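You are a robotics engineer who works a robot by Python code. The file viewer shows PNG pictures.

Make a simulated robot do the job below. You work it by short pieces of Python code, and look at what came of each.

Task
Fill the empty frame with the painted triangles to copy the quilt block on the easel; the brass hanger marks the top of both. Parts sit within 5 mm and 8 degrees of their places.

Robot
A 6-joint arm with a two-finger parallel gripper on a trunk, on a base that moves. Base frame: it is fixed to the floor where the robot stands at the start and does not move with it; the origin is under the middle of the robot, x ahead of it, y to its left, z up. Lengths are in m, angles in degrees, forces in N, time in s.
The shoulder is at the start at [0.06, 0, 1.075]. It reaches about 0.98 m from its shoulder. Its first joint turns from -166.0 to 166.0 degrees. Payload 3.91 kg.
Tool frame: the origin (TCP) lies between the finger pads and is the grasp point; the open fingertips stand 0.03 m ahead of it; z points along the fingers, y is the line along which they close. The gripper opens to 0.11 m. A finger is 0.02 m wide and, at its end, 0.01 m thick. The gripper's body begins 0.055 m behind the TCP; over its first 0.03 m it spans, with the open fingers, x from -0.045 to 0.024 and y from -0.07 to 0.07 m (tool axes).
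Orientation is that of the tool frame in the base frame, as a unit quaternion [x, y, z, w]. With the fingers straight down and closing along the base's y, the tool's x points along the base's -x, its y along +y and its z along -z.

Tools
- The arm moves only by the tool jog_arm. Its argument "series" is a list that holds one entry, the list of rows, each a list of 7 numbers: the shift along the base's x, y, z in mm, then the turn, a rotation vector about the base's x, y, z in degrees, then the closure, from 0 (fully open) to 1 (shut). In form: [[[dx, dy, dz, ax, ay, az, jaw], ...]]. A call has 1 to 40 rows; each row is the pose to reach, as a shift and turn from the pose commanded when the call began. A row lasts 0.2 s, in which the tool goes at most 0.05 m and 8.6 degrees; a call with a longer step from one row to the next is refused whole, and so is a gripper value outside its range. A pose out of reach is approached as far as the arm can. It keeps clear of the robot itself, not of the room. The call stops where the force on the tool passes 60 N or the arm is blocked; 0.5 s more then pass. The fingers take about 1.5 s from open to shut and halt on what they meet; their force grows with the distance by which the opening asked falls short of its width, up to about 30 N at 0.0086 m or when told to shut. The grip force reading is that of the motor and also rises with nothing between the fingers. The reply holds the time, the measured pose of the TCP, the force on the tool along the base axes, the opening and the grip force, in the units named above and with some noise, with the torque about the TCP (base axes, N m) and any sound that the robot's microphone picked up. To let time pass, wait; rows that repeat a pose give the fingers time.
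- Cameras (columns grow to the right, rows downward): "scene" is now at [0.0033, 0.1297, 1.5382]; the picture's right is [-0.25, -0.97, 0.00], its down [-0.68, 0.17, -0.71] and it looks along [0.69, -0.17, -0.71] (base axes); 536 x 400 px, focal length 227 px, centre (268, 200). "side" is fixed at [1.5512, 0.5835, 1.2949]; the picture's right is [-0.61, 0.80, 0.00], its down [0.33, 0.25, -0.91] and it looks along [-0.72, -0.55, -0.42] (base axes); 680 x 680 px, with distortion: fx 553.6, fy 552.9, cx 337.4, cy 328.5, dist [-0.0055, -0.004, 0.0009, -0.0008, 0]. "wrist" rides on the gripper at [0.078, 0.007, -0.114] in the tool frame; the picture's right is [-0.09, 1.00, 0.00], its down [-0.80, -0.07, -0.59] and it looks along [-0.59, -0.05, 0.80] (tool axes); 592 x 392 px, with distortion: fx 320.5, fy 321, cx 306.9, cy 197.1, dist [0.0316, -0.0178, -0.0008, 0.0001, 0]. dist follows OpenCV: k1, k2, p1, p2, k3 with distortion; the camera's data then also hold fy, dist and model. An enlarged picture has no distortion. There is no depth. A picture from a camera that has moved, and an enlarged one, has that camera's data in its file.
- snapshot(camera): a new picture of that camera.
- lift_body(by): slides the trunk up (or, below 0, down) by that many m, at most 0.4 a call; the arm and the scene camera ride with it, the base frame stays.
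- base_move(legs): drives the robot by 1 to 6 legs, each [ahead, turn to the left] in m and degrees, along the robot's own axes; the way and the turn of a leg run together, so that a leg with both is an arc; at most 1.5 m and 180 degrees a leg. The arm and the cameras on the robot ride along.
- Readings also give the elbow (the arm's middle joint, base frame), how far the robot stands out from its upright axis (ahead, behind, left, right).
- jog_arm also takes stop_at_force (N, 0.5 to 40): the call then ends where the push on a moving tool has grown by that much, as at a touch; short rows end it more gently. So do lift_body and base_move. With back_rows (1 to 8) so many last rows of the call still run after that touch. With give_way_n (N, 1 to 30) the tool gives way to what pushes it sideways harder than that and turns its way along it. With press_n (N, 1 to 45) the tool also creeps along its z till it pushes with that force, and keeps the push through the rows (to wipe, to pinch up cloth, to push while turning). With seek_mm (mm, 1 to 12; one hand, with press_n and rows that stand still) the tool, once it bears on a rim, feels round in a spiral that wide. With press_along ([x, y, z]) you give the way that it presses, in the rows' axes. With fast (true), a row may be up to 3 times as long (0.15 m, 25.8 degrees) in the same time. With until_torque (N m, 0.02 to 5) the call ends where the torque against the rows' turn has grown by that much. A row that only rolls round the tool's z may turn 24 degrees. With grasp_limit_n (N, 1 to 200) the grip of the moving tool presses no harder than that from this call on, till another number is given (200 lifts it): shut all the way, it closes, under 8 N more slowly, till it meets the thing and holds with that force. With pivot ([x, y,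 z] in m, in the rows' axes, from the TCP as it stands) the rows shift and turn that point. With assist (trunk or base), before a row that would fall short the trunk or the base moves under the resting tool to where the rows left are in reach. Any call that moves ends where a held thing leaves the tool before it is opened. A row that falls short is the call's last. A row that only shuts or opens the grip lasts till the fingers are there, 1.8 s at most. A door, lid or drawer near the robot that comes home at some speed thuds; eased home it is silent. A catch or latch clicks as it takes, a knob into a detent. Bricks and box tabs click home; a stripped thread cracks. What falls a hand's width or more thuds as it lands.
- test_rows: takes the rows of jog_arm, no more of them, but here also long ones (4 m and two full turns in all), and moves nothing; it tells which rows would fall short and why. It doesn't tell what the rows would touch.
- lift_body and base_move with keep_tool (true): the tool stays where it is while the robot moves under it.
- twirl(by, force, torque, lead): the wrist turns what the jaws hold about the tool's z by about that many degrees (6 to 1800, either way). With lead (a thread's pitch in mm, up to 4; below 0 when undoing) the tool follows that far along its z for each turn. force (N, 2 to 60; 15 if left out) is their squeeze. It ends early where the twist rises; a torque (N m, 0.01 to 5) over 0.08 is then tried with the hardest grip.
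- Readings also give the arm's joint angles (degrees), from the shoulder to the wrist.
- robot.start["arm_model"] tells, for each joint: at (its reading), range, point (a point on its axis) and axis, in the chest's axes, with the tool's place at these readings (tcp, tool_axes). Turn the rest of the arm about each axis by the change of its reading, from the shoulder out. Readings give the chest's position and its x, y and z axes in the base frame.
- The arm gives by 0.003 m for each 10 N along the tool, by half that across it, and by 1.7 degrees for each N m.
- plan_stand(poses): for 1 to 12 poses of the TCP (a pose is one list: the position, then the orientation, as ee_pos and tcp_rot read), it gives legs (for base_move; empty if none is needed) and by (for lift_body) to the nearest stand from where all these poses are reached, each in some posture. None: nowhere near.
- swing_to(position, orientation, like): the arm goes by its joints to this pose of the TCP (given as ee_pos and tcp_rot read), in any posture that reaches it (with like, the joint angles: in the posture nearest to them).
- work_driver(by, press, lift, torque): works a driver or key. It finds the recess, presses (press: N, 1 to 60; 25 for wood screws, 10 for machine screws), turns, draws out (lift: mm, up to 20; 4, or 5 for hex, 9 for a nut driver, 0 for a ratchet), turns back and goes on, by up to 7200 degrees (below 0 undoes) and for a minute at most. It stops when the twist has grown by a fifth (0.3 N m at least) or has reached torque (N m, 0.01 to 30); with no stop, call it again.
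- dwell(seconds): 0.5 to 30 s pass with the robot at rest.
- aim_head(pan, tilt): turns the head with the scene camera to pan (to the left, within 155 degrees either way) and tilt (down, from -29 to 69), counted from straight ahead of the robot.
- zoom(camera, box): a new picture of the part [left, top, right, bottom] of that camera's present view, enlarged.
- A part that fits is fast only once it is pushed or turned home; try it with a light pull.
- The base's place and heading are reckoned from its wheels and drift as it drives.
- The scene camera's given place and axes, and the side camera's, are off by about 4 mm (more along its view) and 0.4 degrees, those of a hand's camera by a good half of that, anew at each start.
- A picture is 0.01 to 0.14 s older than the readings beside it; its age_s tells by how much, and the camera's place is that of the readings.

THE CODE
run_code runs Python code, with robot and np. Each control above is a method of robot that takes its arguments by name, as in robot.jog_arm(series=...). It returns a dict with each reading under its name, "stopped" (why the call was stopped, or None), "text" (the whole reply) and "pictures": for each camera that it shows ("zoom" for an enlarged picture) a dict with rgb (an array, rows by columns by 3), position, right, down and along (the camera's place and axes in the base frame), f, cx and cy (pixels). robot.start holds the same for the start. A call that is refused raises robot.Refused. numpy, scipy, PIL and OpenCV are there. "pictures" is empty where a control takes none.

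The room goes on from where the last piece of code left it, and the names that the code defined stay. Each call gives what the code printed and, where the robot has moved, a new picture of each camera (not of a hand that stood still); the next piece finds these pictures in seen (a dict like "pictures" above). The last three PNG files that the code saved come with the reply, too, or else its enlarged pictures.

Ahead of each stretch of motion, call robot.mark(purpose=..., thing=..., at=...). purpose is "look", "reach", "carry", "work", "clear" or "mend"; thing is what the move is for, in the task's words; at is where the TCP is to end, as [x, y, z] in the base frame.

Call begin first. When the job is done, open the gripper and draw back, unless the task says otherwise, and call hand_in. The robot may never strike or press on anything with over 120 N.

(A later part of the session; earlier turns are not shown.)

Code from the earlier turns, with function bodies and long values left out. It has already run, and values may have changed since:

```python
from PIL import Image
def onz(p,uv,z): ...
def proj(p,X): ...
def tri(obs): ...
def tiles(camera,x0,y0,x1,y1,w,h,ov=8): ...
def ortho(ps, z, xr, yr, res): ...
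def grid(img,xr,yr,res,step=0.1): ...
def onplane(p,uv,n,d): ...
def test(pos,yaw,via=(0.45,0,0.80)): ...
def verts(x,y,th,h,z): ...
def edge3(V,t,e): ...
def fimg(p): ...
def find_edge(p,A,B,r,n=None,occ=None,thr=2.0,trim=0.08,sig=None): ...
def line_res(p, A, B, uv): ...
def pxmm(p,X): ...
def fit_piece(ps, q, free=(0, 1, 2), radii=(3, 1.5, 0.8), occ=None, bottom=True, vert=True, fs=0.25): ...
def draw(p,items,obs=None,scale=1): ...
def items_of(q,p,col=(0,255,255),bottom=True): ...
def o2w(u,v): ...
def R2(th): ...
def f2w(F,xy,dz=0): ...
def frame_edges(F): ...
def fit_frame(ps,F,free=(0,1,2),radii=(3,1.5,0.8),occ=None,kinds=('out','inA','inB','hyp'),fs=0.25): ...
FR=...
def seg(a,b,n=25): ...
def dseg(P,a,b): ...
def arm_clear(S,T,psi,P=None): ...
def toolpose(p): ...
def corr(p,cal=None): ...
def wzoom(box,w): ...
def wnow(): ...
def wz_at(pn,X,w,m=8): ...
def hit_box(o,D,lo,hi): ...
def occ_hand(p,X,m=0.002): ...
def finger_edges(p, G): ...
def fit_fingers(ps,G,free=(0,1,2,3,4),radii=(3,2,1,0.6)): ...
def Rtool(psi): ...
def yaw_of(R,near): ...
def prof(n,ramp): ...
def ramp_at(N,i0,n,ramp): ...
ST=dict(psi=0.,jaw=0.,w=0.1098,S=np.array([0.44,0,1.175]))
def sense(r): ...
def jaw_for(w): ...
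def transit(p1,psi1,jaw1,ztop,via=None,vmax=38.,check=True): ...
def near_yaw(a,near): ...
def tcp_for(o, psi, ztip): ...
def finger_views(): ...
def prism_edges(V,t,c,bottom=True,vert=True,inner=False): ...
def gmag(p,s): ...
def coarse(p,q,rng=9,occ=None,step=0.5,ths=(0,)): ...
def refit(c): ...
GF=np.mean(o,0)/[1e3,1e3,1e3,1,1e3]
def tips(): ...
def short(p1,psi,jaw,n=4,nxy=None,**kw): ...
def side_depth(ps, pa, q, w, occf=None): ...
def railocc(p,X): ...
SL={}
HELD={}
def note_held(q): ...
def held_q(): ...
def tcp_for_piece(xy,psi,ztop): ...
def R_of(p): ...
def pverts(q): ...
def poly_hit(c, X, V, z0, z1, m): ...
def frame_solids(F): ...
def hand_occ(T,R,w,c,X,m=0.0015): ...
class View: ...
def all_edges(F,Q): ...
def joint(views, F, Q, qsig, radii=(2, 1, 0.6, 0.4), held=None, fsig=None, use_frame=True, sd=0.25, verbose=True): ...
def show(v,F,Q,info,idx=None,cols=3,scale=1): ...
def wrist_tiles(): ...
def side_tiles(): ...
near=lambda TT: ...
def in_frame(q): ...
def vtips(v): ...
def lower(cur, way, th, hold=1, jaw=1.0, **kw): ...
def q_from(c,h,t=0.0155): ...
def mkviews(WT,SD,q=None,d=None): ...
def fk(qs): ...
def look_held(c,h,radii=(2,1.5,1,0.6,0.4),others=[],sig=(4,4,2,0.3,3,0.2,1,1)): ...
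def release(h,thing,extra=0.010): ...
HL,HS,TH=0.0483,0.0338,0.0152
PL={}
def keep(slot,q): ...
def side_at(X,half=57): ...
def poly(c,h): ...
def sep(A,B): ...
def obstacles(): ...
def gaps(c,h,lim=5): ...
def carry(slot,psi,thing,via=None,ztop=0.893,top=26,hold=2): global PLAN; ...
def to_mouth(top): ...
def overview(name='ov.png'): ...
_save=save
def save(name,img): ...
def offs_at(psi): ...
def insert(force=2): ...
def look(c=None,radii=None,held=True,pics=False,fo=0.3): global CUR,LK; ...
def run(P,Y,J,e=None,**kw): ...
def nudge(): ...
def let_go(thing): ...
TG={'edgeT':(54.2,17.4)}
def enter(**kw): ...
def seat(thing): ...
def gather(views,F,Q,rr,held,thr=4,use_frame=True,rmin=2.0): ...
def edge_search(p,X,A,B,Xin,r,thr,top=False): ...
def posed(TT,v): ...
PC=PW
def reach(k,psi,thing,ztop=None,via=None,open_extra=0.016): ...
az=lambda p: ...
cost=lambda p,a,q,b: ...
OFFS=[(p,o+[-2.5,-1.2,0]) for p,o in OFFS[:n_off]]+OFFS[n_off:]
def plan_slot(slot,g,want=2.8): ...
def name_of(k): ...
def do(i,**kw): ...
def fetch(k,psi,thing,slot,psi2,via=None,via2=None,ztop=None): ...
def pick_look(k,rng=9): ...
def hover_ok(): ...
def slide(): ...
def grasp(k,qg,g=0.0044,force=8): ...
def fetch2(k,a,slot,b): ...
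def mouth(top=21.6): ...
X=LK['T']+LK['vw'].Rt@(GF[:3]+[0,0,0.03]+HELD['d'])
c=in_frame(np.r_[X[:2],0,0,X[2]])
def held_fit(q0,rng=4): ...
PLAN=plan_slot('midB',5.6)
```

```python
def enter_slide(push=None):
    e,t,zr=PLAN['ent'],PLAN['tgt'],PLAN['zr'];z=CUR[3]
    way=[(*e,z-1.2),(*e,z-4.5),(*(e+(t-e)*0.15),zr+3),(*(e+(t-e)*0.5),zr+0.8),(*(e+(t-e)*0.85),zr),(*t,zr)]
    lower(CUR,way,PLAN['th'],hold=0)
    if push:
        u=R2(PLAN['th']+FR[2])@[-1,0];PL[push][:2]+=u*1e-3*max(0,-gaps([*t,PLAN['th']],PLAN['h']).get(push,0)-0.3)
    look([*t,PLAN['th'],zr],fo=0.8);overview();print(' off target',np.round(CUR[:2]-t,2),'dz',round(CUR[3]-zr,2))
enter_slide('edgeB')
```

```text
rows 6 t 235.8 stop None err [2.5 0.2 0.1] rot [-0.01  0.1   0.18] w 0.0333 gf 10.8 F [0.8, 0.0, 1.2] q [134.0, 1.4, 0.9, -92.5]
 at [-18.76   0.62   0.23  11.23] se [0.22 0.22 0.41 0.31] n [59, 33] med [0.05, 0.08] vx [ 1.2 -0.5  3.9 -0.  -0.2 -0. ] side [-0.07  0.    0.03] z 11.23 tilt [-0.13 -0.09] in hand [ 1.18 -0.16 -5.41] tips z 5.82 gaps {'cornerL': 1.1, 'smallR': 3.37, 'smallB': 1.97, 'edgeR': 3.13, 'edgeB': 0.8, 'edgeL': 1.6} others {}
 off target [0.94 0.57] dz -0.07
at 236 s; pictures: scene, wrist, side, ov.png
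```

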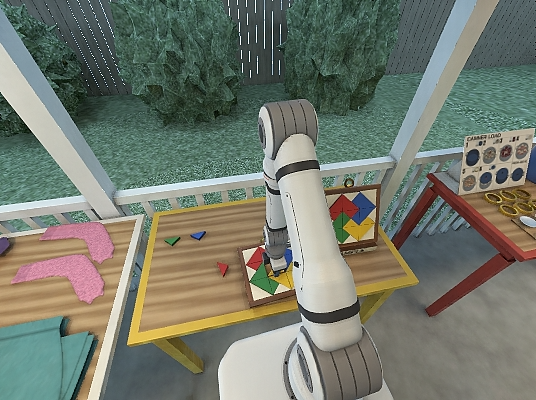

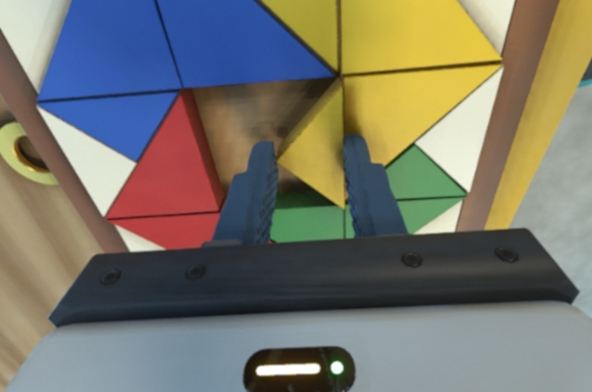

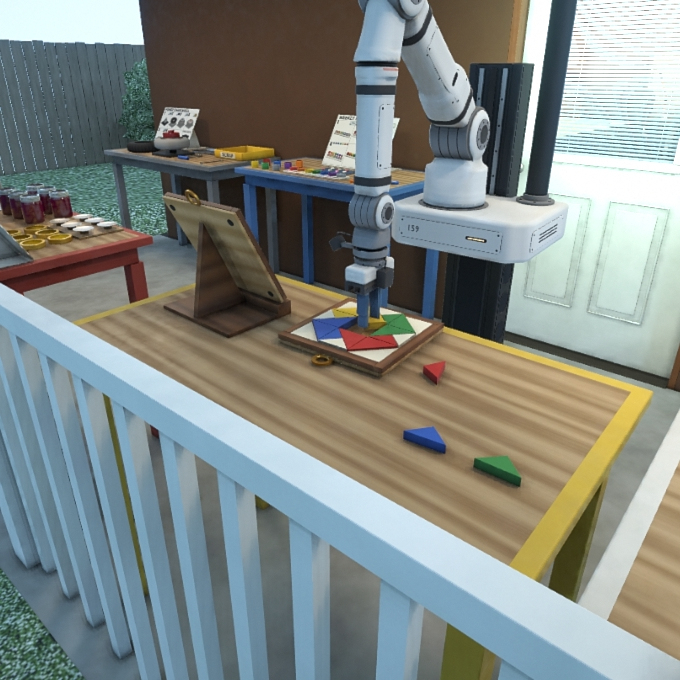

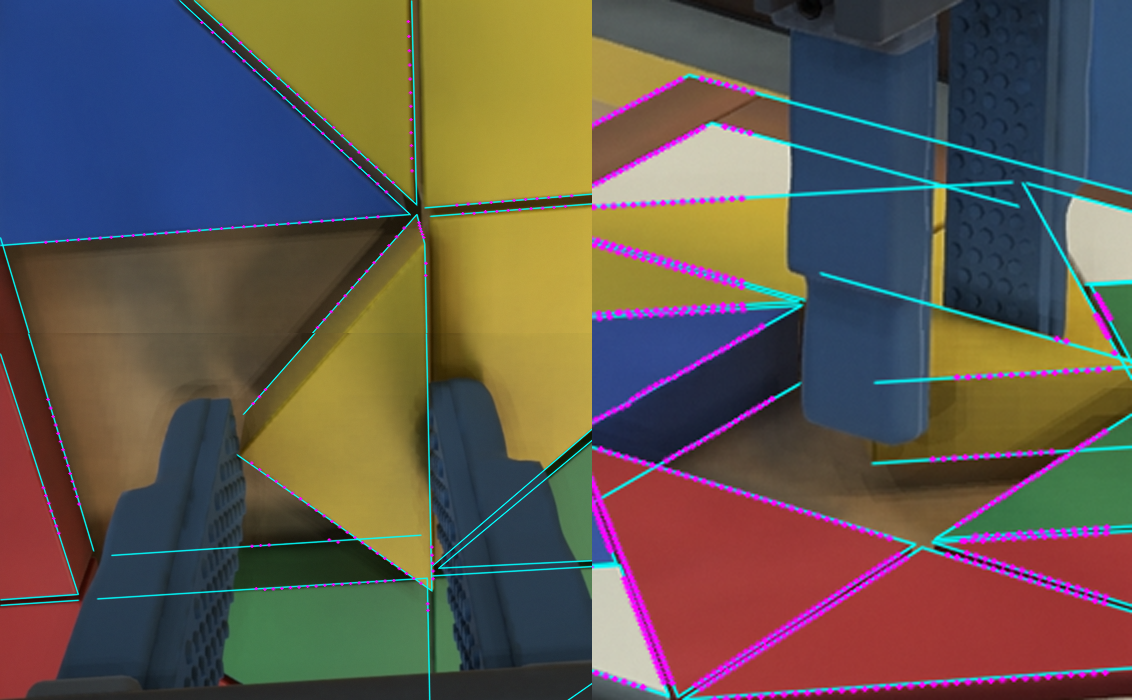

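```python
PLAN['tgt']=np.array([-19.9,0.0])
ok=nudge();print(ok and let_go('small yellow triangle'));overview()
def state():
    for k in PL:print(k,np.round(in_frame(PL[k])[:2]-SL[k]['o']*1e3,2),round((in_frame(PL[k])[2]-SL[k]['th']+180)%360-180,2),end=' | ')
state()
```

```text
rows 2 t 236.3 stop None err [-1.8 -0.7 -0.9] rot [0.04 0.14 0.21] w 0.0333 gf 11.2 F [1.1, 0.6, 1.6] q [134.2, 1.6, 0.8, -92.8]
 at [-19.89   0.2    0.07  11.27] se [0.2  0.24 0.4  0.31] n [64, 34] med [0.06, 0.08] vx [ 3.1  0.3  4.8 -0.1 -0.3 -0.1] side [-0.07  0.    0.03] z 11.27 tilt [-0.09 -0.13] in hand [ 1.2  -0.13 -5.39] tips z 5.88 gaps {'cornerB': 3.18, 'cornerL': 1.49, 'smallB': 0.92, 'edgeB': -0.05, 'edgeL': 2.43} others {}
 off target [0.01 0.2 ] dz -0.03
rows 1 t 237.3 stop None err [ 1.8 -0.6  1. ] rot [ 0.09  0.19 -0.27] w 0.0443 gf 0.6 F [0.3, -0.3, 1.2] q [134.2, 1.5, 0.8, -92.6]
 at [-19.09  -0.28   0.33   4.95] se [0.15 0.2  0.35 0.2 ] n [107, 49] med [0.06, 0.08] vx [ 0.7 -0.1  3.8 -0.1 -0.3 -0.1] side [-0.07  0.01  0.03] z 4.73 tilt [-0.11  0.21] in hand [ 0.68 -1.52  1.06] tips z 5.8 gaps {'cornerB': 2.62, 'cornerL': 2.06, 'smallR': 2.91, 'smallB': 1.54, 'edgeR': 2.68, 'edgeB': 0.63, 'edgeL': 2.54} others {'edgeB': [0.23, -0.07, 0.3]}
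 shift on release (to apex, along) [ 0.8  -0.48] from nominal [-1.59 -0.28]
True
cornerR [ 0.01 -0.78] 0.37 | whiteT [ 1.03 -0.01] -0.14 | cornerT [1.36 0.67] 0.17 | smallT [ 1.5  -0.29] 0.24 | edgeT [1.23 0.05] 0.46 | cornerB [-0.75 -1.34] -0.09 | cornerL [-0.89  0.16] -0.32 | whiteR [ 0.28 -1.15] -0.07 | smallR [-0.37 -1.11] 0.09 | whiteL [0.05 0.72] -0.01 | smallL [0.44 0.44] -1.23 | whiteB [-1.13 -0.52] 0.07 | smallB [-1.83 -0.21] -1.05 | edgeR [-0.19 -0.92] -0.45 | edgeB [-1.27 -0.9 ] 0.14 | edgeL [-0.81  0.53] -0.01 | midB [-1.59 -0.28] 0.33 |
at 237 s; pictures: scene, wrist, side, ov.png
```

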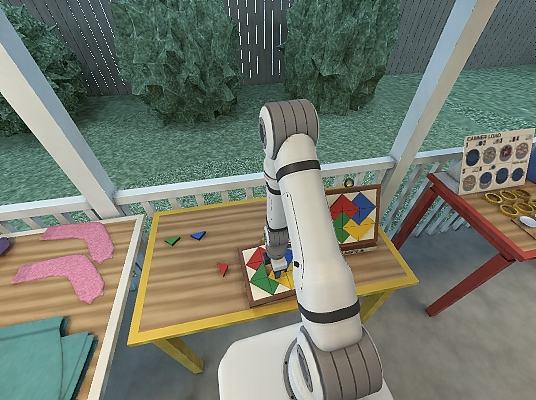

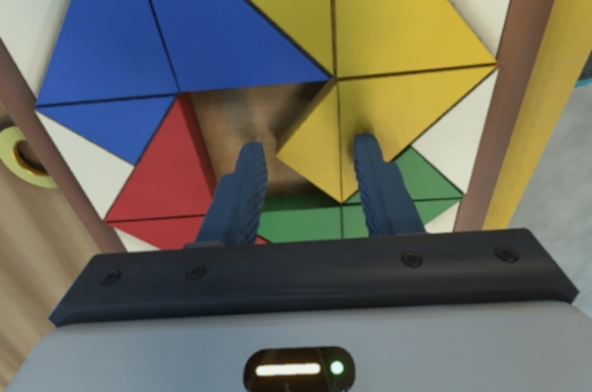

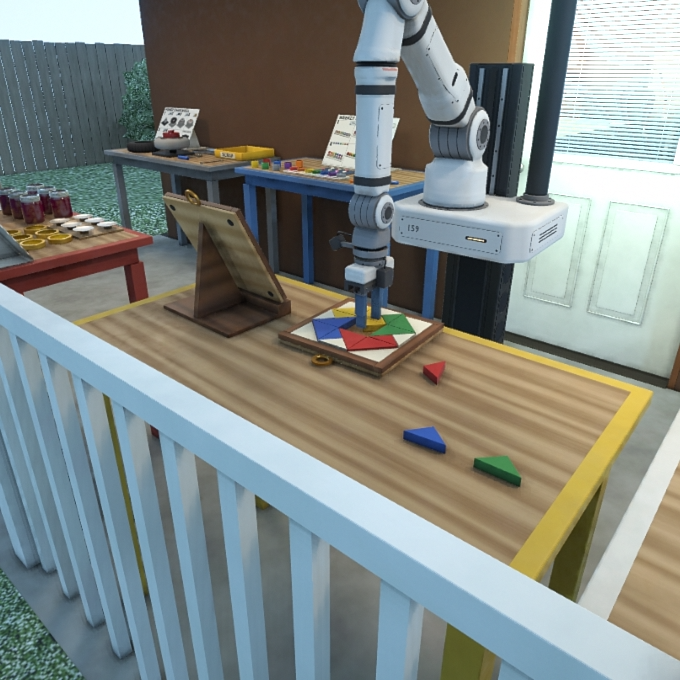

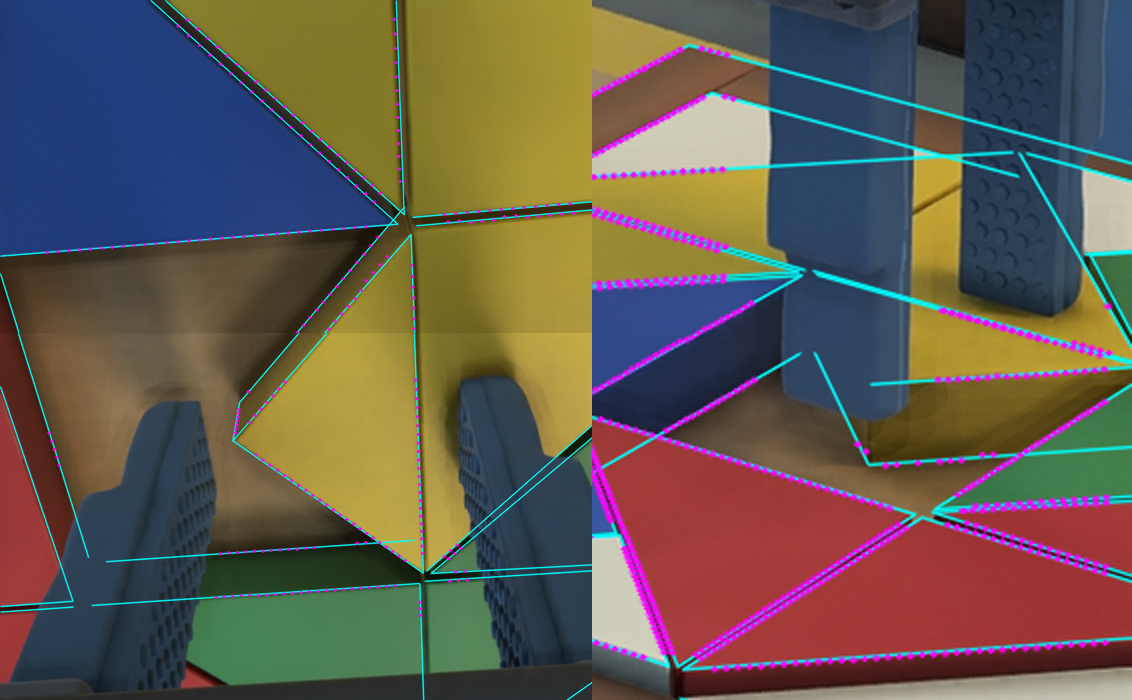

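```python
TG['midR']=(19.7,-1.5)
if fetch2('BS1',95,'midR',1):mouth()
```

```text
path 17 {'d': 0.362, 'fore': 0.196, 'wrist': 0.179, 'hand': 0.121} dmax 0.676 q7 [-91. -69.] step 0.035
rows 17 t 241.3 stop None err [-1.6  2.3  0.4] rot [-0.14 -0.01 -0.3 ] w 0.0497 gf 0.2 F [0.3, -0.4, -0.3] q [69.3, -0.2, 44.8, -68.8]
BS1 seen [ 927.41  286.22 -175.23   33.8   815.37   15.2 ] (0.025, 104) moved [-1.7 -1.1  0.1  2.2] from tips [ 3.3  0.3 16.2]
rows 4 t 242.3 stop None err [ 1.  -1.6 -0.3] rot [-0.09 -0.05  0.11] w 0.0497 gf 0.2 F [-0.2, -0.4, 0.1] q [68.6, -0.2, 43.7, -69.6]
piece (0.031, 113) in hand (tool x,y,z) [-0.81  0.98 -0.84] ang -0.12
rows 3 t 244.0 stop None err [0.1 0.1 0. ] rot [ 0.11 -0.08 -0.02] w 0.0334 gf 11.3 F [-0.3, 1.0, 1.0] q [68.7, 0.1, 43.1, -69.8]
piece (0.027, 88) in hand (tool x,y,z) [-0.05  0.02 -5.03] ang 0.11
midR target [ -1.5 -19.7] {'cornerR': 3.02, 'cornerB': 0.84, 'smallR': 0.74, 'edgeR': -0.65, 'edgeB': 1.78, 'midB': 2.07} entry [  1.2 -17. ] clear 2.06 release top 10.7
path 18 {'d': 0.385, 'fore': 0.174, 'wrist': 0.157, 'hand': 0.104} dmax 0.677 q7 [-70.  -4.] step 0.031
rows 19 t 247.9 stop None err [ 0.2 -1.2 -0.4] rot [-0.25 -0.15  0.2 ] w 0.0334 gf 11.2 F [0.4, -0.1, -1.4] q [131.4, -2.2, 5.3, -1.8]
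[2.6, 43.2, 0.0, 131.4, -2.2, 5.3, -1.8]
 at [  1.7  -17.91  90.54  25.04] se [0.21 0.19 0.35 0.19] n [68, 65] med [0.07, 0.07] vx [-2.9  1.5  3.8 -0.   0.   0. ] side [-0.04 -0.    0.04] z 25.04 tilt [ 0.07 -0.09] in hand [-0.39  0.1  -4.19] tips z 20.85 gaps {'cornerR': 1.84, 'smallT': 1.74, 'edgeT': 1.43, 'edgeR': 0.79, 'midB': 3.21} others {'whiteR': [-0.49, 0.02, -0.07]}
rows 4 t 248.8 stop None err [0.5 1.3 1.1] rot [ 0.02 -0.14 -0.09] w 0.0334 gf 11.4 F [0.1, -0.6, -0.2] q [131.4, 0.2, 4.8, -3.4]
 at [  1.49 -16.56  89.76  21.78] se [0.22 0.21 0.41 0.19] n [70, 58] med [0.07, 0.07] vx [-3.2  0.6  2.9 -0.  -0.  -0.1] side [-0.09 -0.02  0.03] z 21.78 tilt [ 0.37 -0.13] in hand [-0.42  0.05 -4.2 ] tips z 17.57 gaps {'cornerR': 2.75, 'smallT': 2.69, 'edgeT': 1.85, 'edgeR': 2.63, 'midB': 1.84} others {}
at 249 s; pictures: scene, wrist, side, ov.png
```

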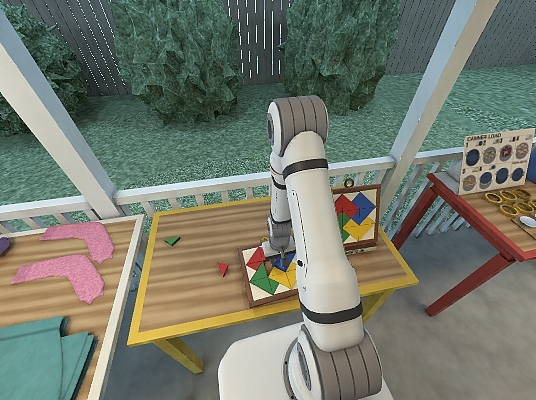

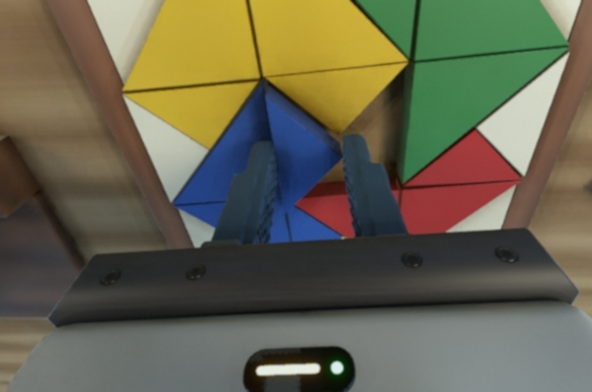

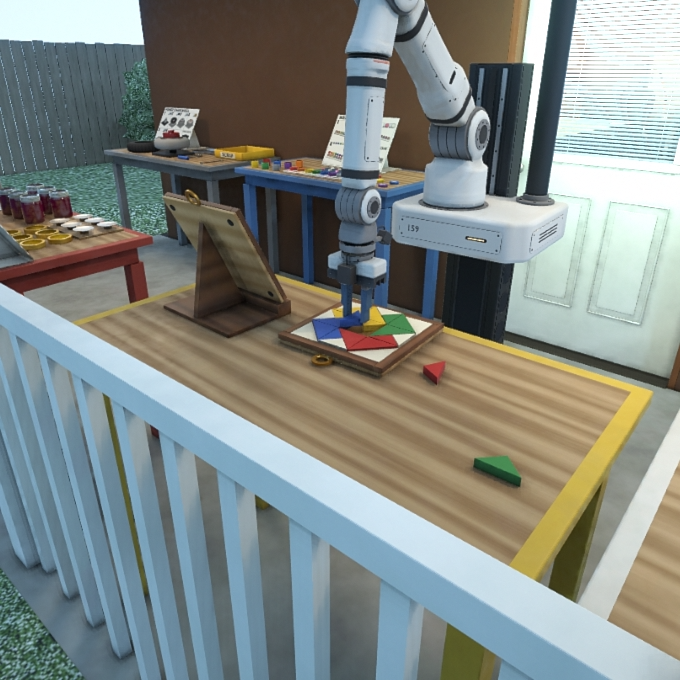

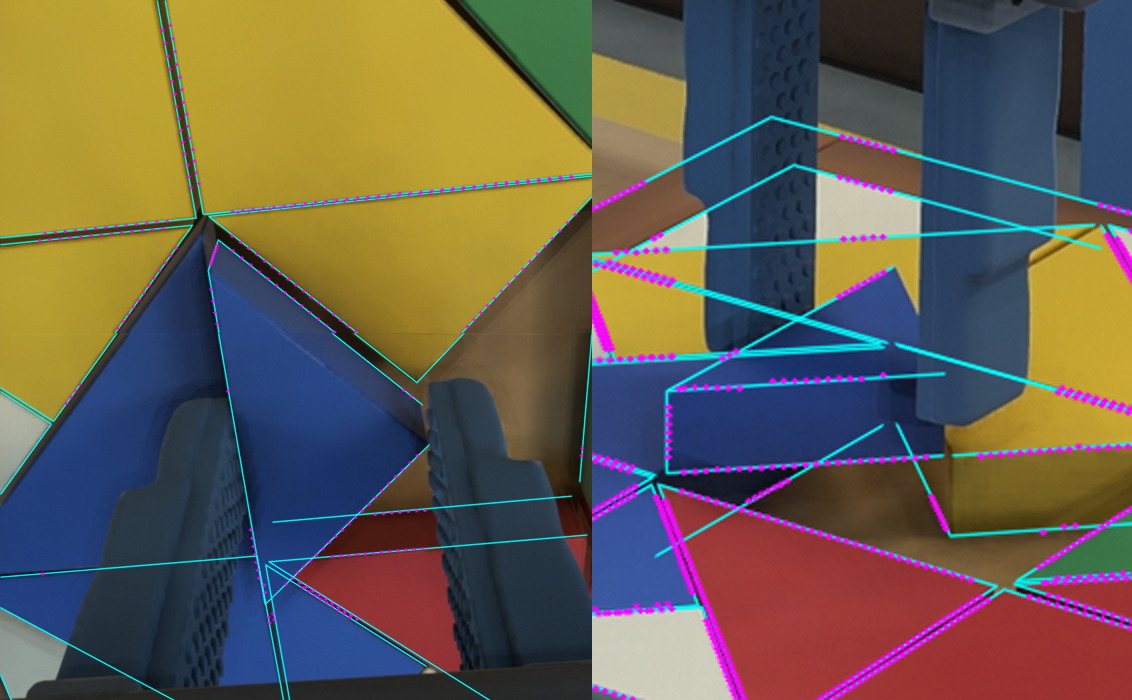

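```python
PLAN['zr']=10.3
enter_slide('edgeR')
err=CUR[:2]-PLAN['tgt'];ok=np.abs(LK['raw'][6:]).max()<2 and abs(CUR[3]-PLAN['zr'])<1.5
if ok and np.abs(err).max()>0.9:ok=nudge()
print(ok and let_go('small blue triangle'));overview();state()
```

```text
rows 6 t 250.5 stop None err [-0.2 -0.4 -0. ] rot [ 0.   -0.2  -0.23] w 0.0334 gf 11.3 F [0.9, 0.4, -0.4] q [131.3, 0.2, 3.2, -3.8]
 at [ -1.02 -19.6   89.56  10.49] se [0.39 0.25 0.41 0.2 ] n [42, 40] med [0.06, 0.06] vx [-2.8  1.3  3.2 -0.   0.  -0.1] side [-0.09 -0.03  0.03] z 10.49 tilt [-0.11 -0.29] in hand [-0.62 -0.1  -4.13] tips z 6.36 gaps {'cornerR': 2.6, 'cornerB': 1.01, 'smallR': 1.22, 'edgeR': -0.34, 'edgeB': 1.76, 'midB': 2.2} others {'edgeR': [-0.14, 0.34, 0.06]}
 off target [0.48 0.1 ] dz 0.19
rows 1 t 251.0 stop None err [ 0.9  0.8 -0.9] rot [ 0.   -0.15  0.17] w 0.0444 gf 0.1 F [0.3, 0.0, 0.4] q [131.2, 0.2, 3.2, -4.0]
 at [ -1.21 -19.13  89.85   4.96] se [0.2  0.13 0.34 0.17] n [79, 70] med [0.06, 0.07] vx [-3.3  0.6  3.6 -0.   0.   0. ] side [-0.08 -0.02  0.03] z 4.69 tilt [-0.54  0.03] in hand [-0.17  0.23  1.16] tips z 5.87 gaps {'cornerR': 2.71, 'cornerB': 0.96, 'smallR': 1.47, 'edgeR': 0.44, 'edgeB': 1.49, 'midB': 1.87} others {'edgeR': [0.11, -0.28, 0.11]}
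 shift on release (to apex, along) [0.47 0.2 ] from nominal [-1.21 -1.63]
True
cornerR [-0.08 -0.89] 0.3 | whiteT [ 1.03 -0.01] -0.14 | cornerT [1.36 0.67] 0.17 | smallT [ 1.57 -0.28] 0.17 | edgeT [ 1.15 -0.12] 0.46 | cornerB [-0.6  -1.13] -0.02 | cornerL [-0.89  0.16] -0.32 | whiteR [-0.58 -1.17] -0.02 | smallR [-0.47 -1.2 ] 0.04 | whiteL [0.05 0.72] -0.01 | smallL [0.44 0.44] -1.23 | whiteB [-1.13 -0.52] 0.07 | smallB [-2.31 -0.51] -0.98 | edgeR [-0.35 -1.18] -0.24 | edgeB [-1.04 -0.66] 0.24 | edgeL [-0.83  0.46] -0.03 | midB [-1.81 -0.62] 0.04 | midR [-1.21 -1.63] -0.15 |
at 251 s; pictures: scene, wrist, side, ov.png
```

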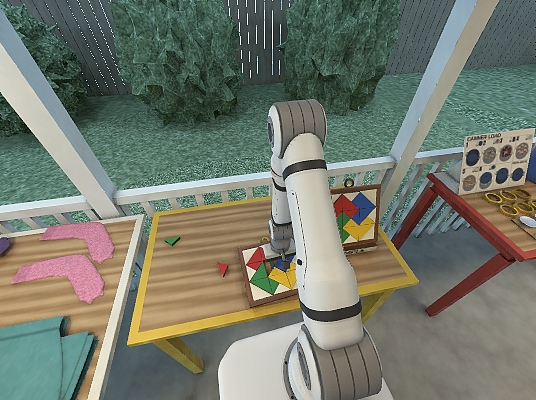

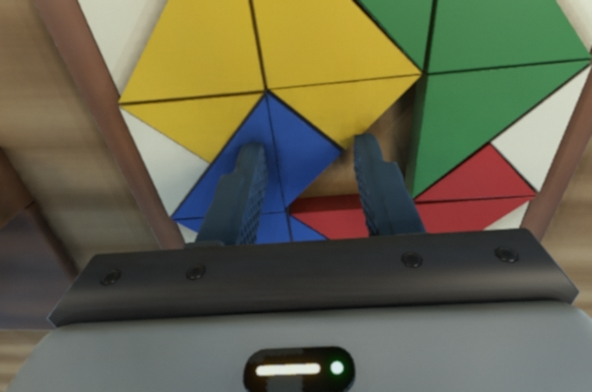

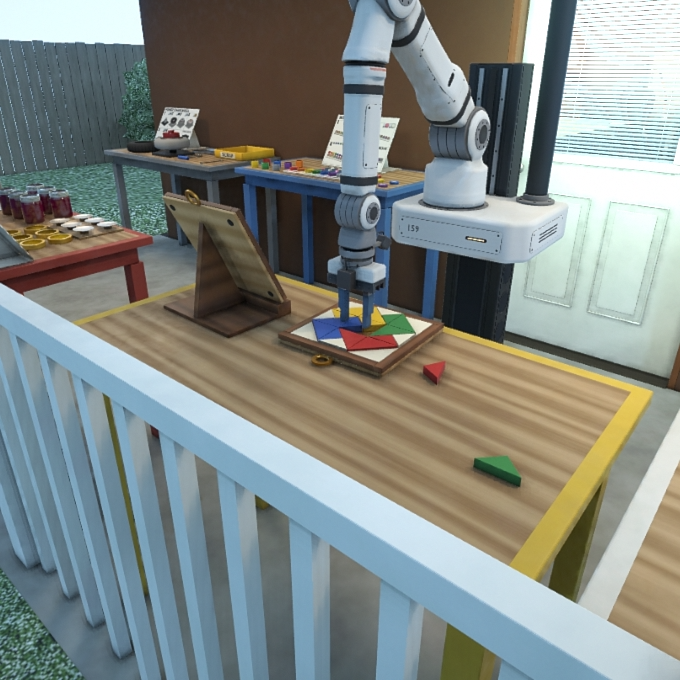

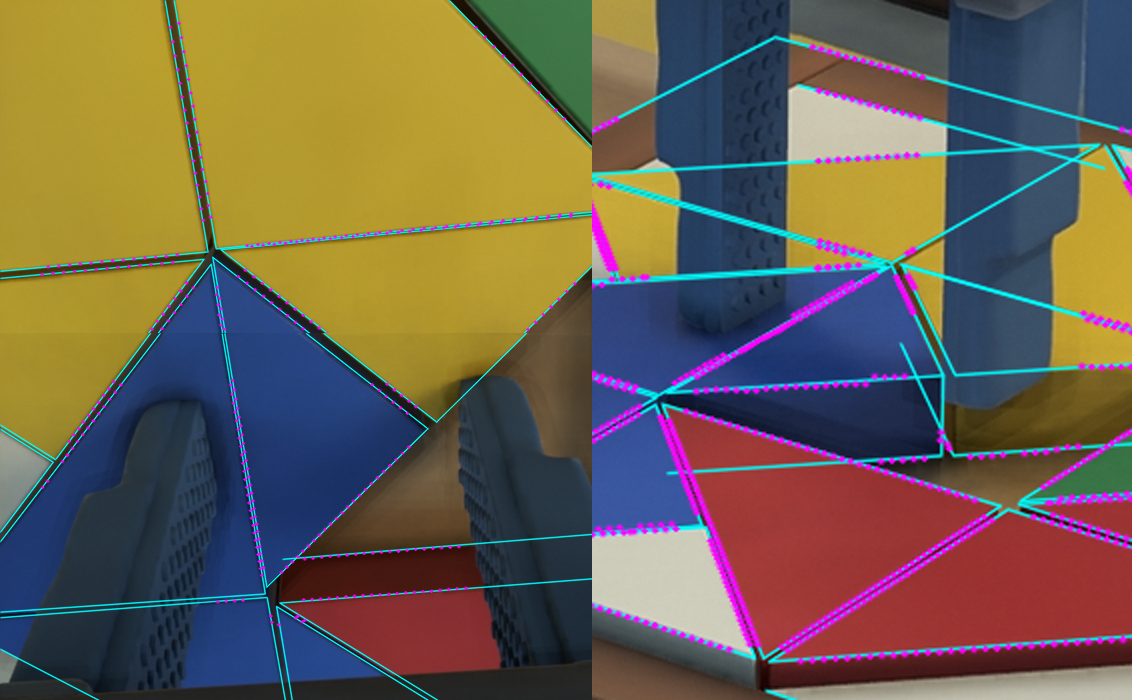

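```python
TG['midL']=(19.4,1.3)
if fetch2('GS1',-91,'midL',1):mouth()
```

```text
path 19 {'d': 0.382, 'fore': 0.171, 'wrist': 0.154, 'hand': 0.101} dmax 0.731 q7 [ -4. 124.] step 0.037
rows 19 t 255.4 stop None err [-0.7 -1.3 -0.6] rot [-0.22 -0.22  0.17] w 0.0499 gf 0.0 F [-0.7, 1.4, 0.1] q [49.8, -0.4, 55.6, 124.2]
GS1 seen [928.96 393.51 179.2   33.8  814.43  15.2 ] (0.023, 104) moved [-1.9 -1.2 -0.   1.2] from tips [ 0.3 -1.3 16.2]
rows 4 t 256.7 stop None err [-0.2  1.5  0.6] rot [-0.38 -0.32  0.14] w 0.0499 gf 0.0 F [-0.8, 0.1, -0.2] q [49.1, -0.5, 54.6, 124.4]
piece (0.022, 113) in hand (tool x,y,z) [-0.89  1.16 -1.2 ] ang -0.18
rows 3 t 258.4 stop None err [-1.5  0.1 -0.3] rot [-0.35 -0.08 -0.33] w 0.0327 gf 11.2 F [-0.1, 0.0, -0.7] q [48.4, -0.4, 54.8, 124.8]
piece (0.028, 78) in hand (tool x,y,z) [ 0.39 -0.1  -5.05] ang 0.23
midL target [-1.3 19.4] {'cornerL': 1.31, 'smallL': 1.15, 'edgeB': 3.35, 'edgeL': -0.44, 'midB': 2.98, 'midR': 3.45} entry [ 0.4 16.7] clear 2.24 release top 10.7
path 18 {'d': 0.384, 'fore': 0.204, 'wrist': 0.187, 'hand': 0.136} dmax 0.731 q7 [  2. 124.] step 0.037
rows 19 t 262.2 stop None err [ 0.8 -0.5 -0.2] rot [ 0.13 -0.03  0.02] w 0.0327 gf 11.4 F [0.7, 0.6, 0.1] q [131.3, 0.8, 5.4, 0.7]
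[-2.4, 43.2, 0.0, 131.3, 0.8, 5.4, 0.7]
 at [  2.54  16.11 -90.02  25.06] se [0.22 0.2  0.31 0.2 ] n [66, 53] med [0.08, 0.08] vx [-2.   1.   4.1 -0.1  0.  -0.1] side [-0.1  -0.03  0.02] z 25.06 tilt [-0.2   0.43] in hand [-0.21 -0.   -3.75] tips z 21.31 gaps {'cornerT': 3.11, 'edgeT': 0.12, 'smallL': 3.37, 'edgeL': 2.92, 'midB': 3.39} others {}
rows 4 t 263.1 stop None err [-0.7  0.3  1.4] rot [ 0.09 -0.02 -0.09] w 0.0327 gf 11.2 F [0.2, -0.8, -0.5] q [131.6, 1.0, 4.8, 0.7]
 at [  0.25  16.84 -89.96  22.28] se [0.21 0.23 0.34 0.2 ] n [57, 55] med [0.08, 0.08] vx [-1.5  0.9  3.3 -0.1 -0.  -0.1] side [-0.1  -0.02  0.02] z 22.28 tilt [-0.02  0.45] in hand [-0.22 -0.08 -3.83] tips z 18.45 gaps {'cornerT': 2.81, 'edgeT': 2.42, 'cornerL': 2.98, 'smallL': 2.64, 'edgeB': 3.33, 'edgeL': 2.23, 'midB': 2.42, 'midR': 2.69} others {}
at 263 s; pictures: scene, wrist, side, ov.png
```

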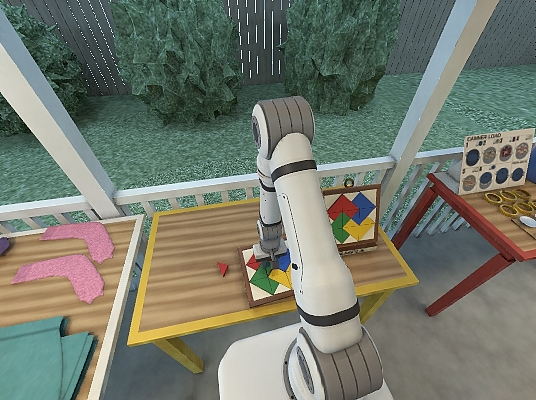

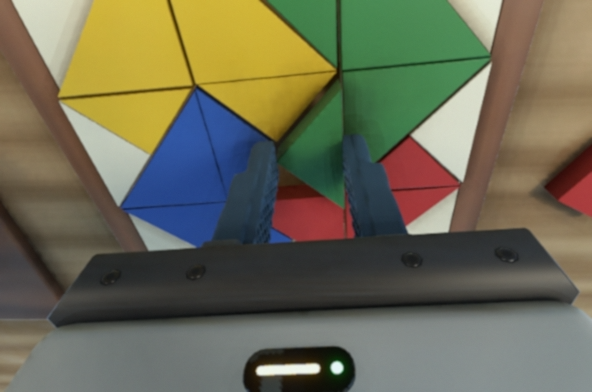

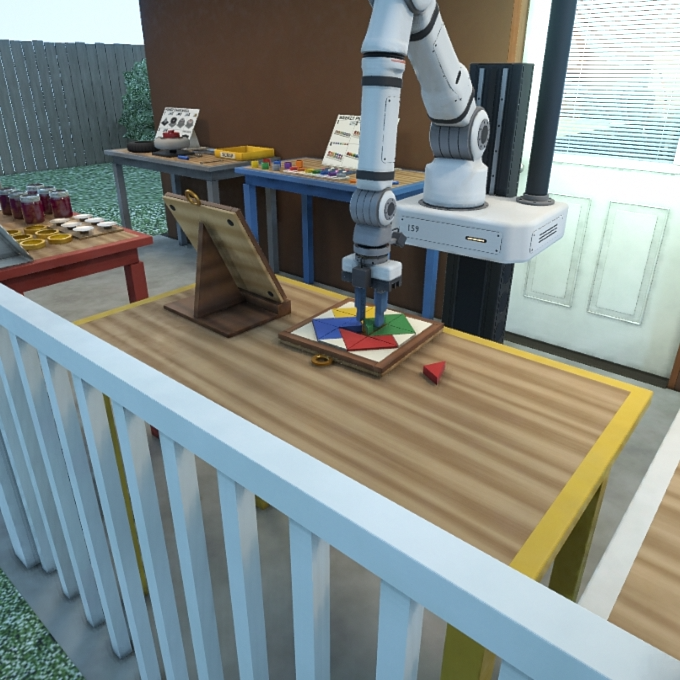

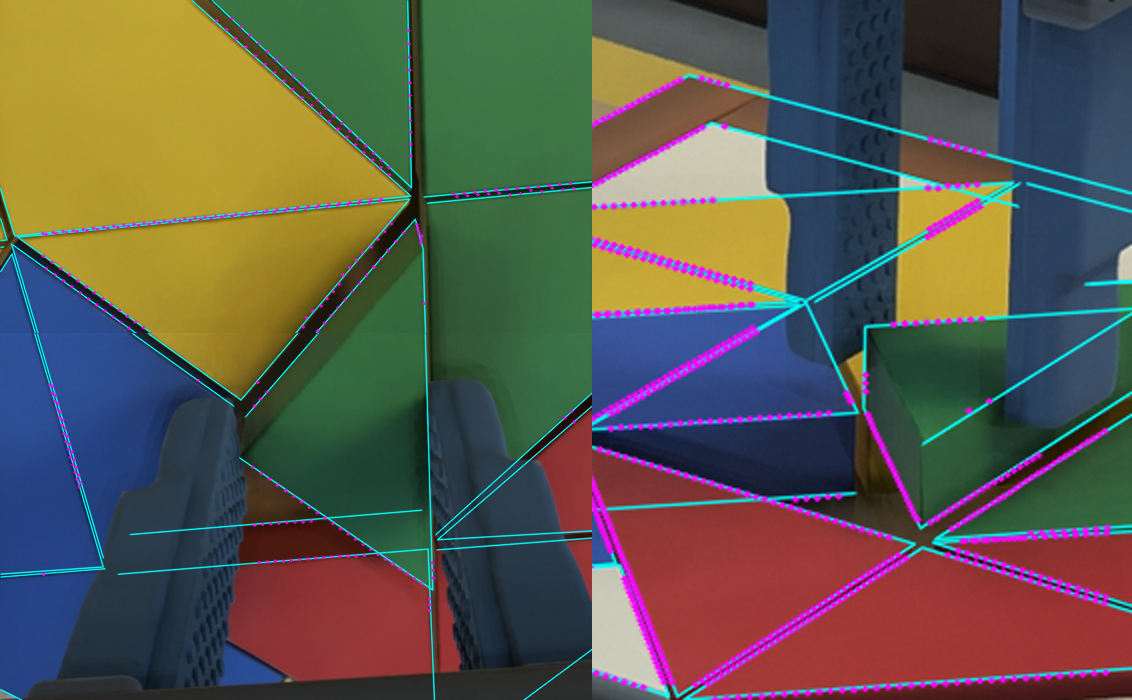

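```python
PLAN['zr']=10.1
enter_slide('edgeL')
err=CUR[:2]-PLAN['tgt'];ok=np.abs(LK['raw'][6:]).max()<2 and abs(CUR[3]-PLAN['zr'])<1.5
if ok and np.abs(err).max()>0.9:ok=nudge()
print(ok and let_go('small green triangle'));overview();state();print();plan_slot('midT',4.4,want=4)
```

```text
rows 6 t 264.5 stop None err [ 0.5  0.1 -0.6] rot [0.16 0.   0.15] w 0.0327 gf 11.6 F [-0.2, -0.6, 0.7] q [131.2, 1.0, 3.1, 1.0]
 at [ -0.57  18.72 -89.96  10.1 ] se [0.4  0.26 0.47 0.25] n [37, 31] med [0.06, 0.09] vx [-1.5  0.   3.7 -0.1 -0.1 -0.1] side [-0.07 -0.01  0.02] z 10.1 tilt [0.19 0.14] in hand [-0.52  0.05 -4.03] tips z 6.06 gaps {'edgeT': 3.25, 'cornerL': 2.13, 'smallL': 1.18, 'edgeB': 3.48, 'edgeL': 0.52, 'midB': 3.25} others {'midB': [-0.27, 0.15, 0.02], 'midR': [-0.35, 0.16, 0.12]}
 off target [ 0.73 -0.68] dz -0.0
rows 1 t 265.1 stop None err [-0.2  0.4 -0. ] rot [0.15 0.04 0.  ] w 0.0442 gf 0.1 F [-0.9, -0.6, 0.0] q [131.2, 0.8, 3.2, 1.2]
 at [ -1.13  18.34 -89.42   4.99] se [0.2  0.15 0.41 0.17] n [82, 60] med [0.07, 0.09] vx [-1.6  0.2  3.8 -0.2 -0.1 -0.2] side [-0.07 -0.01  0.01] z 4.99 tilt [ 0.14 -0.06] in hand [-0.19 -0.91  1.1 ] tips z 6.1 gaps {'cornerL': 1.43, 'smallL': 1.71, 'smallB': 3.18, 'edgeB': 2.59, 'edgeL': 1.1, 'midB': 2.58, 'midR': 3.2} others {'edgeL': [0.02, 0.36, 0.17]}
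 shift on release (to apex, along) [ 0.39 -0.56] from nominal [-1.13  0.84]
True
cornerR [-0.08 -0.89] 0.3 | whiteT [ 1.03 -0.01] -0.14 | cornerT [1.42 0.77] 0.11 | smallT [ 1.58 -0.3 ] 0.17 | edgeT [ 1.19 -0.12] 0.45 | cornerB [-0.6  -1.13] -0.02 | cornerL [-1.    0.08] -0.33 | whiteR [-0.58 -1.17] -0.02 | smallR [-0.47 -1.2 ] 0.04 | whiteL [0.23 0.72] 0.01 | smallL [0.49 0.65] -1.44 | whiteB [-1.13 -0.52] 0.07 | smallB [-2.26 -0.41] -0.85 | edgeR [ 0.22 -1.48] -0.39 | edgeB [-1.65 -0.36] 0.29 | edgeL [-0.95  1.06] 0.22 | midB [-2.44 -0.72] 0.11 | midR [-1.69 -1.73] 0.02 | midL [-1.13  0.84] 0.58 | 
midT target [19.3 -0. ] {'cornerR': 2.6, 'cornerT': 2.36, 'smallT': 1.87, 'edgeT': 0.28, 'smallL': 3.39, 'edgeR': 3.22, 'midL': 3.41} entry [17.3 -0.4] clear 2.21 release top 10.1
at 265 s; pictures: scene, wrist, side, ov.png
```

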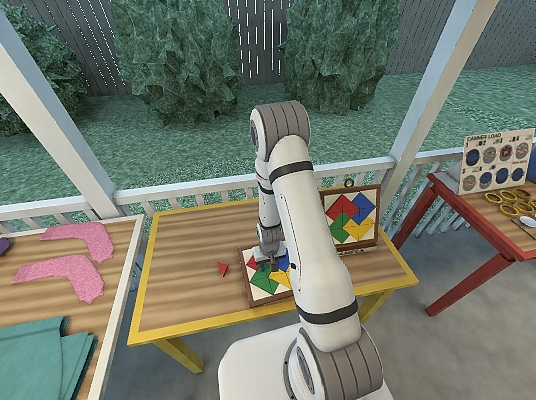

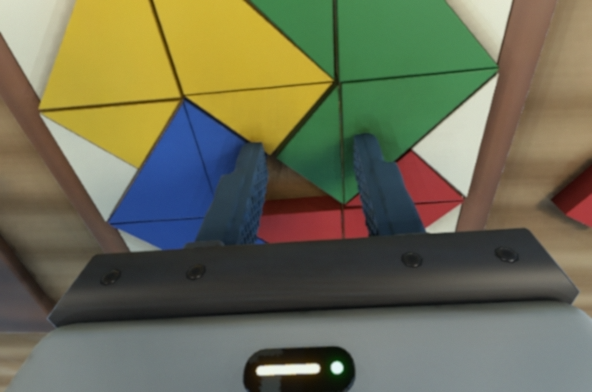

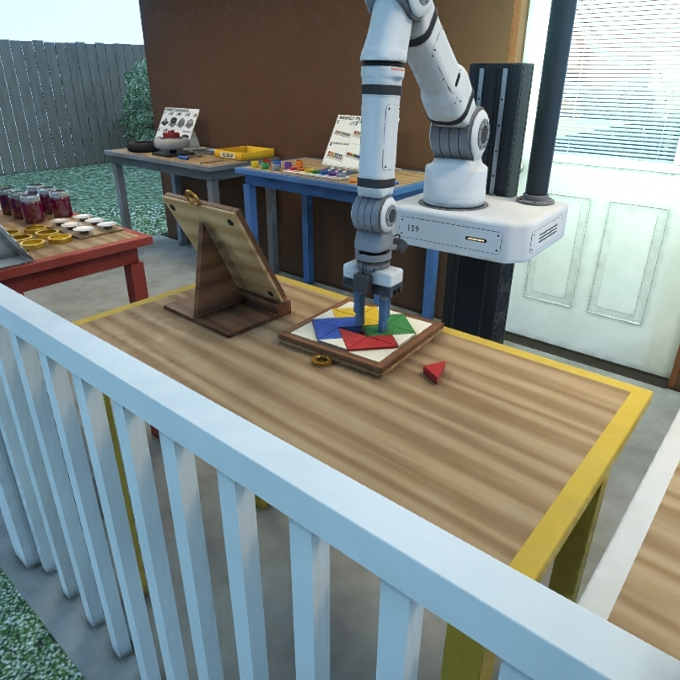

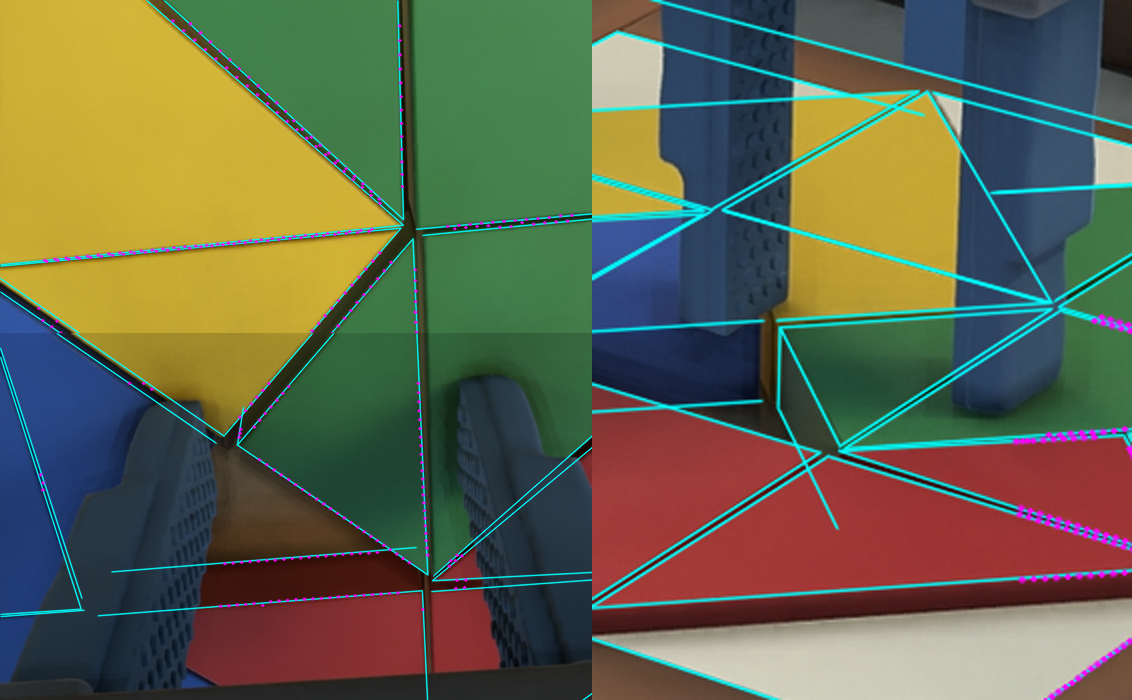

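```python
TG['midT']=(17.9,-0.3)
_ps2=plan_slot
def plan_slot(slot,g,want=4):return _ps2(slot,g,want)
if fetch2('RS2',15,'midT',-89):
    PLAN['ent']=plan_slot('midT',4.4)['ent'];mouth()
```

```text
path 11 {'d': 0.379, 'fore': 0.206, 'wrist': 0.189, 'hand': 0.139} dmax 0.478 q7 [2. 9.] step 0.036
rows 11 t 267.7 stop None err [-0.9 -0.7 -0.5] rot [ 0.14 -0.11  0.08] w 0.0499 gf 0.1 F [-0.5, -0.7, -0.1] q [114.9, 0.0, 16.3, 8.8]
RS2 seen [751.22 192.67 -74.64  33.8  813.91  15.2 ] (0.071, 104) moved [-1.8 -0.3  0.   0.8] from tips [ 0.8  0.5 16.8]
rows 4 t 268.7 stop None err [ 1.2  0.5 -0.7] rot [ 0.11 -0.15  0.03] w 0.0499 gf 0.0 F [-0.5, 0.2, 0.6] q [114.3, 0.0, 14.4, 8.9]
piece (0.063, 113) in hand (tool x,y,z) [ 0.1  -0.52 -2.31] ang 0.05
rows 3 t 270.1 stop None err [-0.6 -0.2  0.3] rot [ 0.15 -0.12  0.02] w 0.0331 gf 11.5 F [-0.1, 1.0, 0.1] q [114.1, 0.1, 14.3, 8.7]
piece (0.045, 79) in hand (tool x,y,z) [ 0.45 -0.06 -4.75] ang 0.3
midT target [17.9 -0.3] {'cornerR': 2.31, 'cornerT': 2.65, 'smallT': 3.03, 'edgeT': 1.68, 'smallL': 2.61, 'edgeR': 2.91, 'midB': 3.13, 'midR': 3.33, 'midL': 2.62} entry [17.3 -0.4] clear 2.21 release top 10.4
path 19 {'d': 0.398, 'fore': 0.182, 'wrist': 0.165, 'hand': 0.149} dmax 0.481 q7 [ 9. 89.] step 0.019
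rows 20 t 274.5 stop None err [ 2.3 -1.   1.8] rot [-0.41  0.07 -0.06] w 0.0329 gf 10.8 F [0.1, -0.4, -0.5] q [128.6, -2.4, 8.0, 91.5]
[0.1, 43.5, 0.0, 128.6, -2.4, 8.0, 91.5]
 at [ 18.79  -1.83 179.56  26.58] se [0.21 0.21 0.34 0.25] n [68, 90] med [0.09, 0.08] vx [-1.5  5.3  3.4  0.2  0.2 -0. ] side [-0.05 -0.02  0.01] z 26.58 tilt [-0.4   0.36] in hand [ 0.22 -0.16 -3.71] tips z 22.87 gaps {'cornerR': 0.7, 'smallT': 2.34, 'edgeT': 0.64, 'edgeR': 1.5, 'midR': 2.66} others {'midB': [0.3, 0.02, -0.04]}
midT target [17.9 -0.3] {'cornerR': 2.37, 'cornerT': 2.62, 'smallT': 2.97, 'edgeT': 1.77, 'smallL': 2.58, 'edgeR': 3.09, 'midB': 2.92, 'midR': 3.37, 'midL': 2.79} entry [17.4 -0.4] clear 2.27 release top 10.1
rows 4 t 275.5 stop None err [-0.5  0.2 -1.9] rot [ 0.12 -0.12  0.05] w 0.0329 gf 11.3 F [-0.1, 0.4, 0.7] q [128.7, 1.3, 6.9, 87.3]
 at [ 17.14   0.01 180.24  21.07] se [0.2  0.21 0.33 0.26] n [64, 86] med [0.07, 0.08] vx [-1.3  5.2  4.6  0.1  0.3 -0.1] side [-0.03 -0.02  0.01] z 21.07 tilt [ 0.39 -0.16] in hand [ 0.23 -0.22 -3.9 ] tips z 17.17 gaps {'cornerR': 2.76, 'cornerT': 2.85, 'edgeT': 2.75, 'smallL': 1.93, 'edgeL': 2.97, 'midB': 2.5, 'midR': 3.09, 'midL': 2.31} others {}
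at 275 s; pictures: scene, wrist, side, ov.png
```

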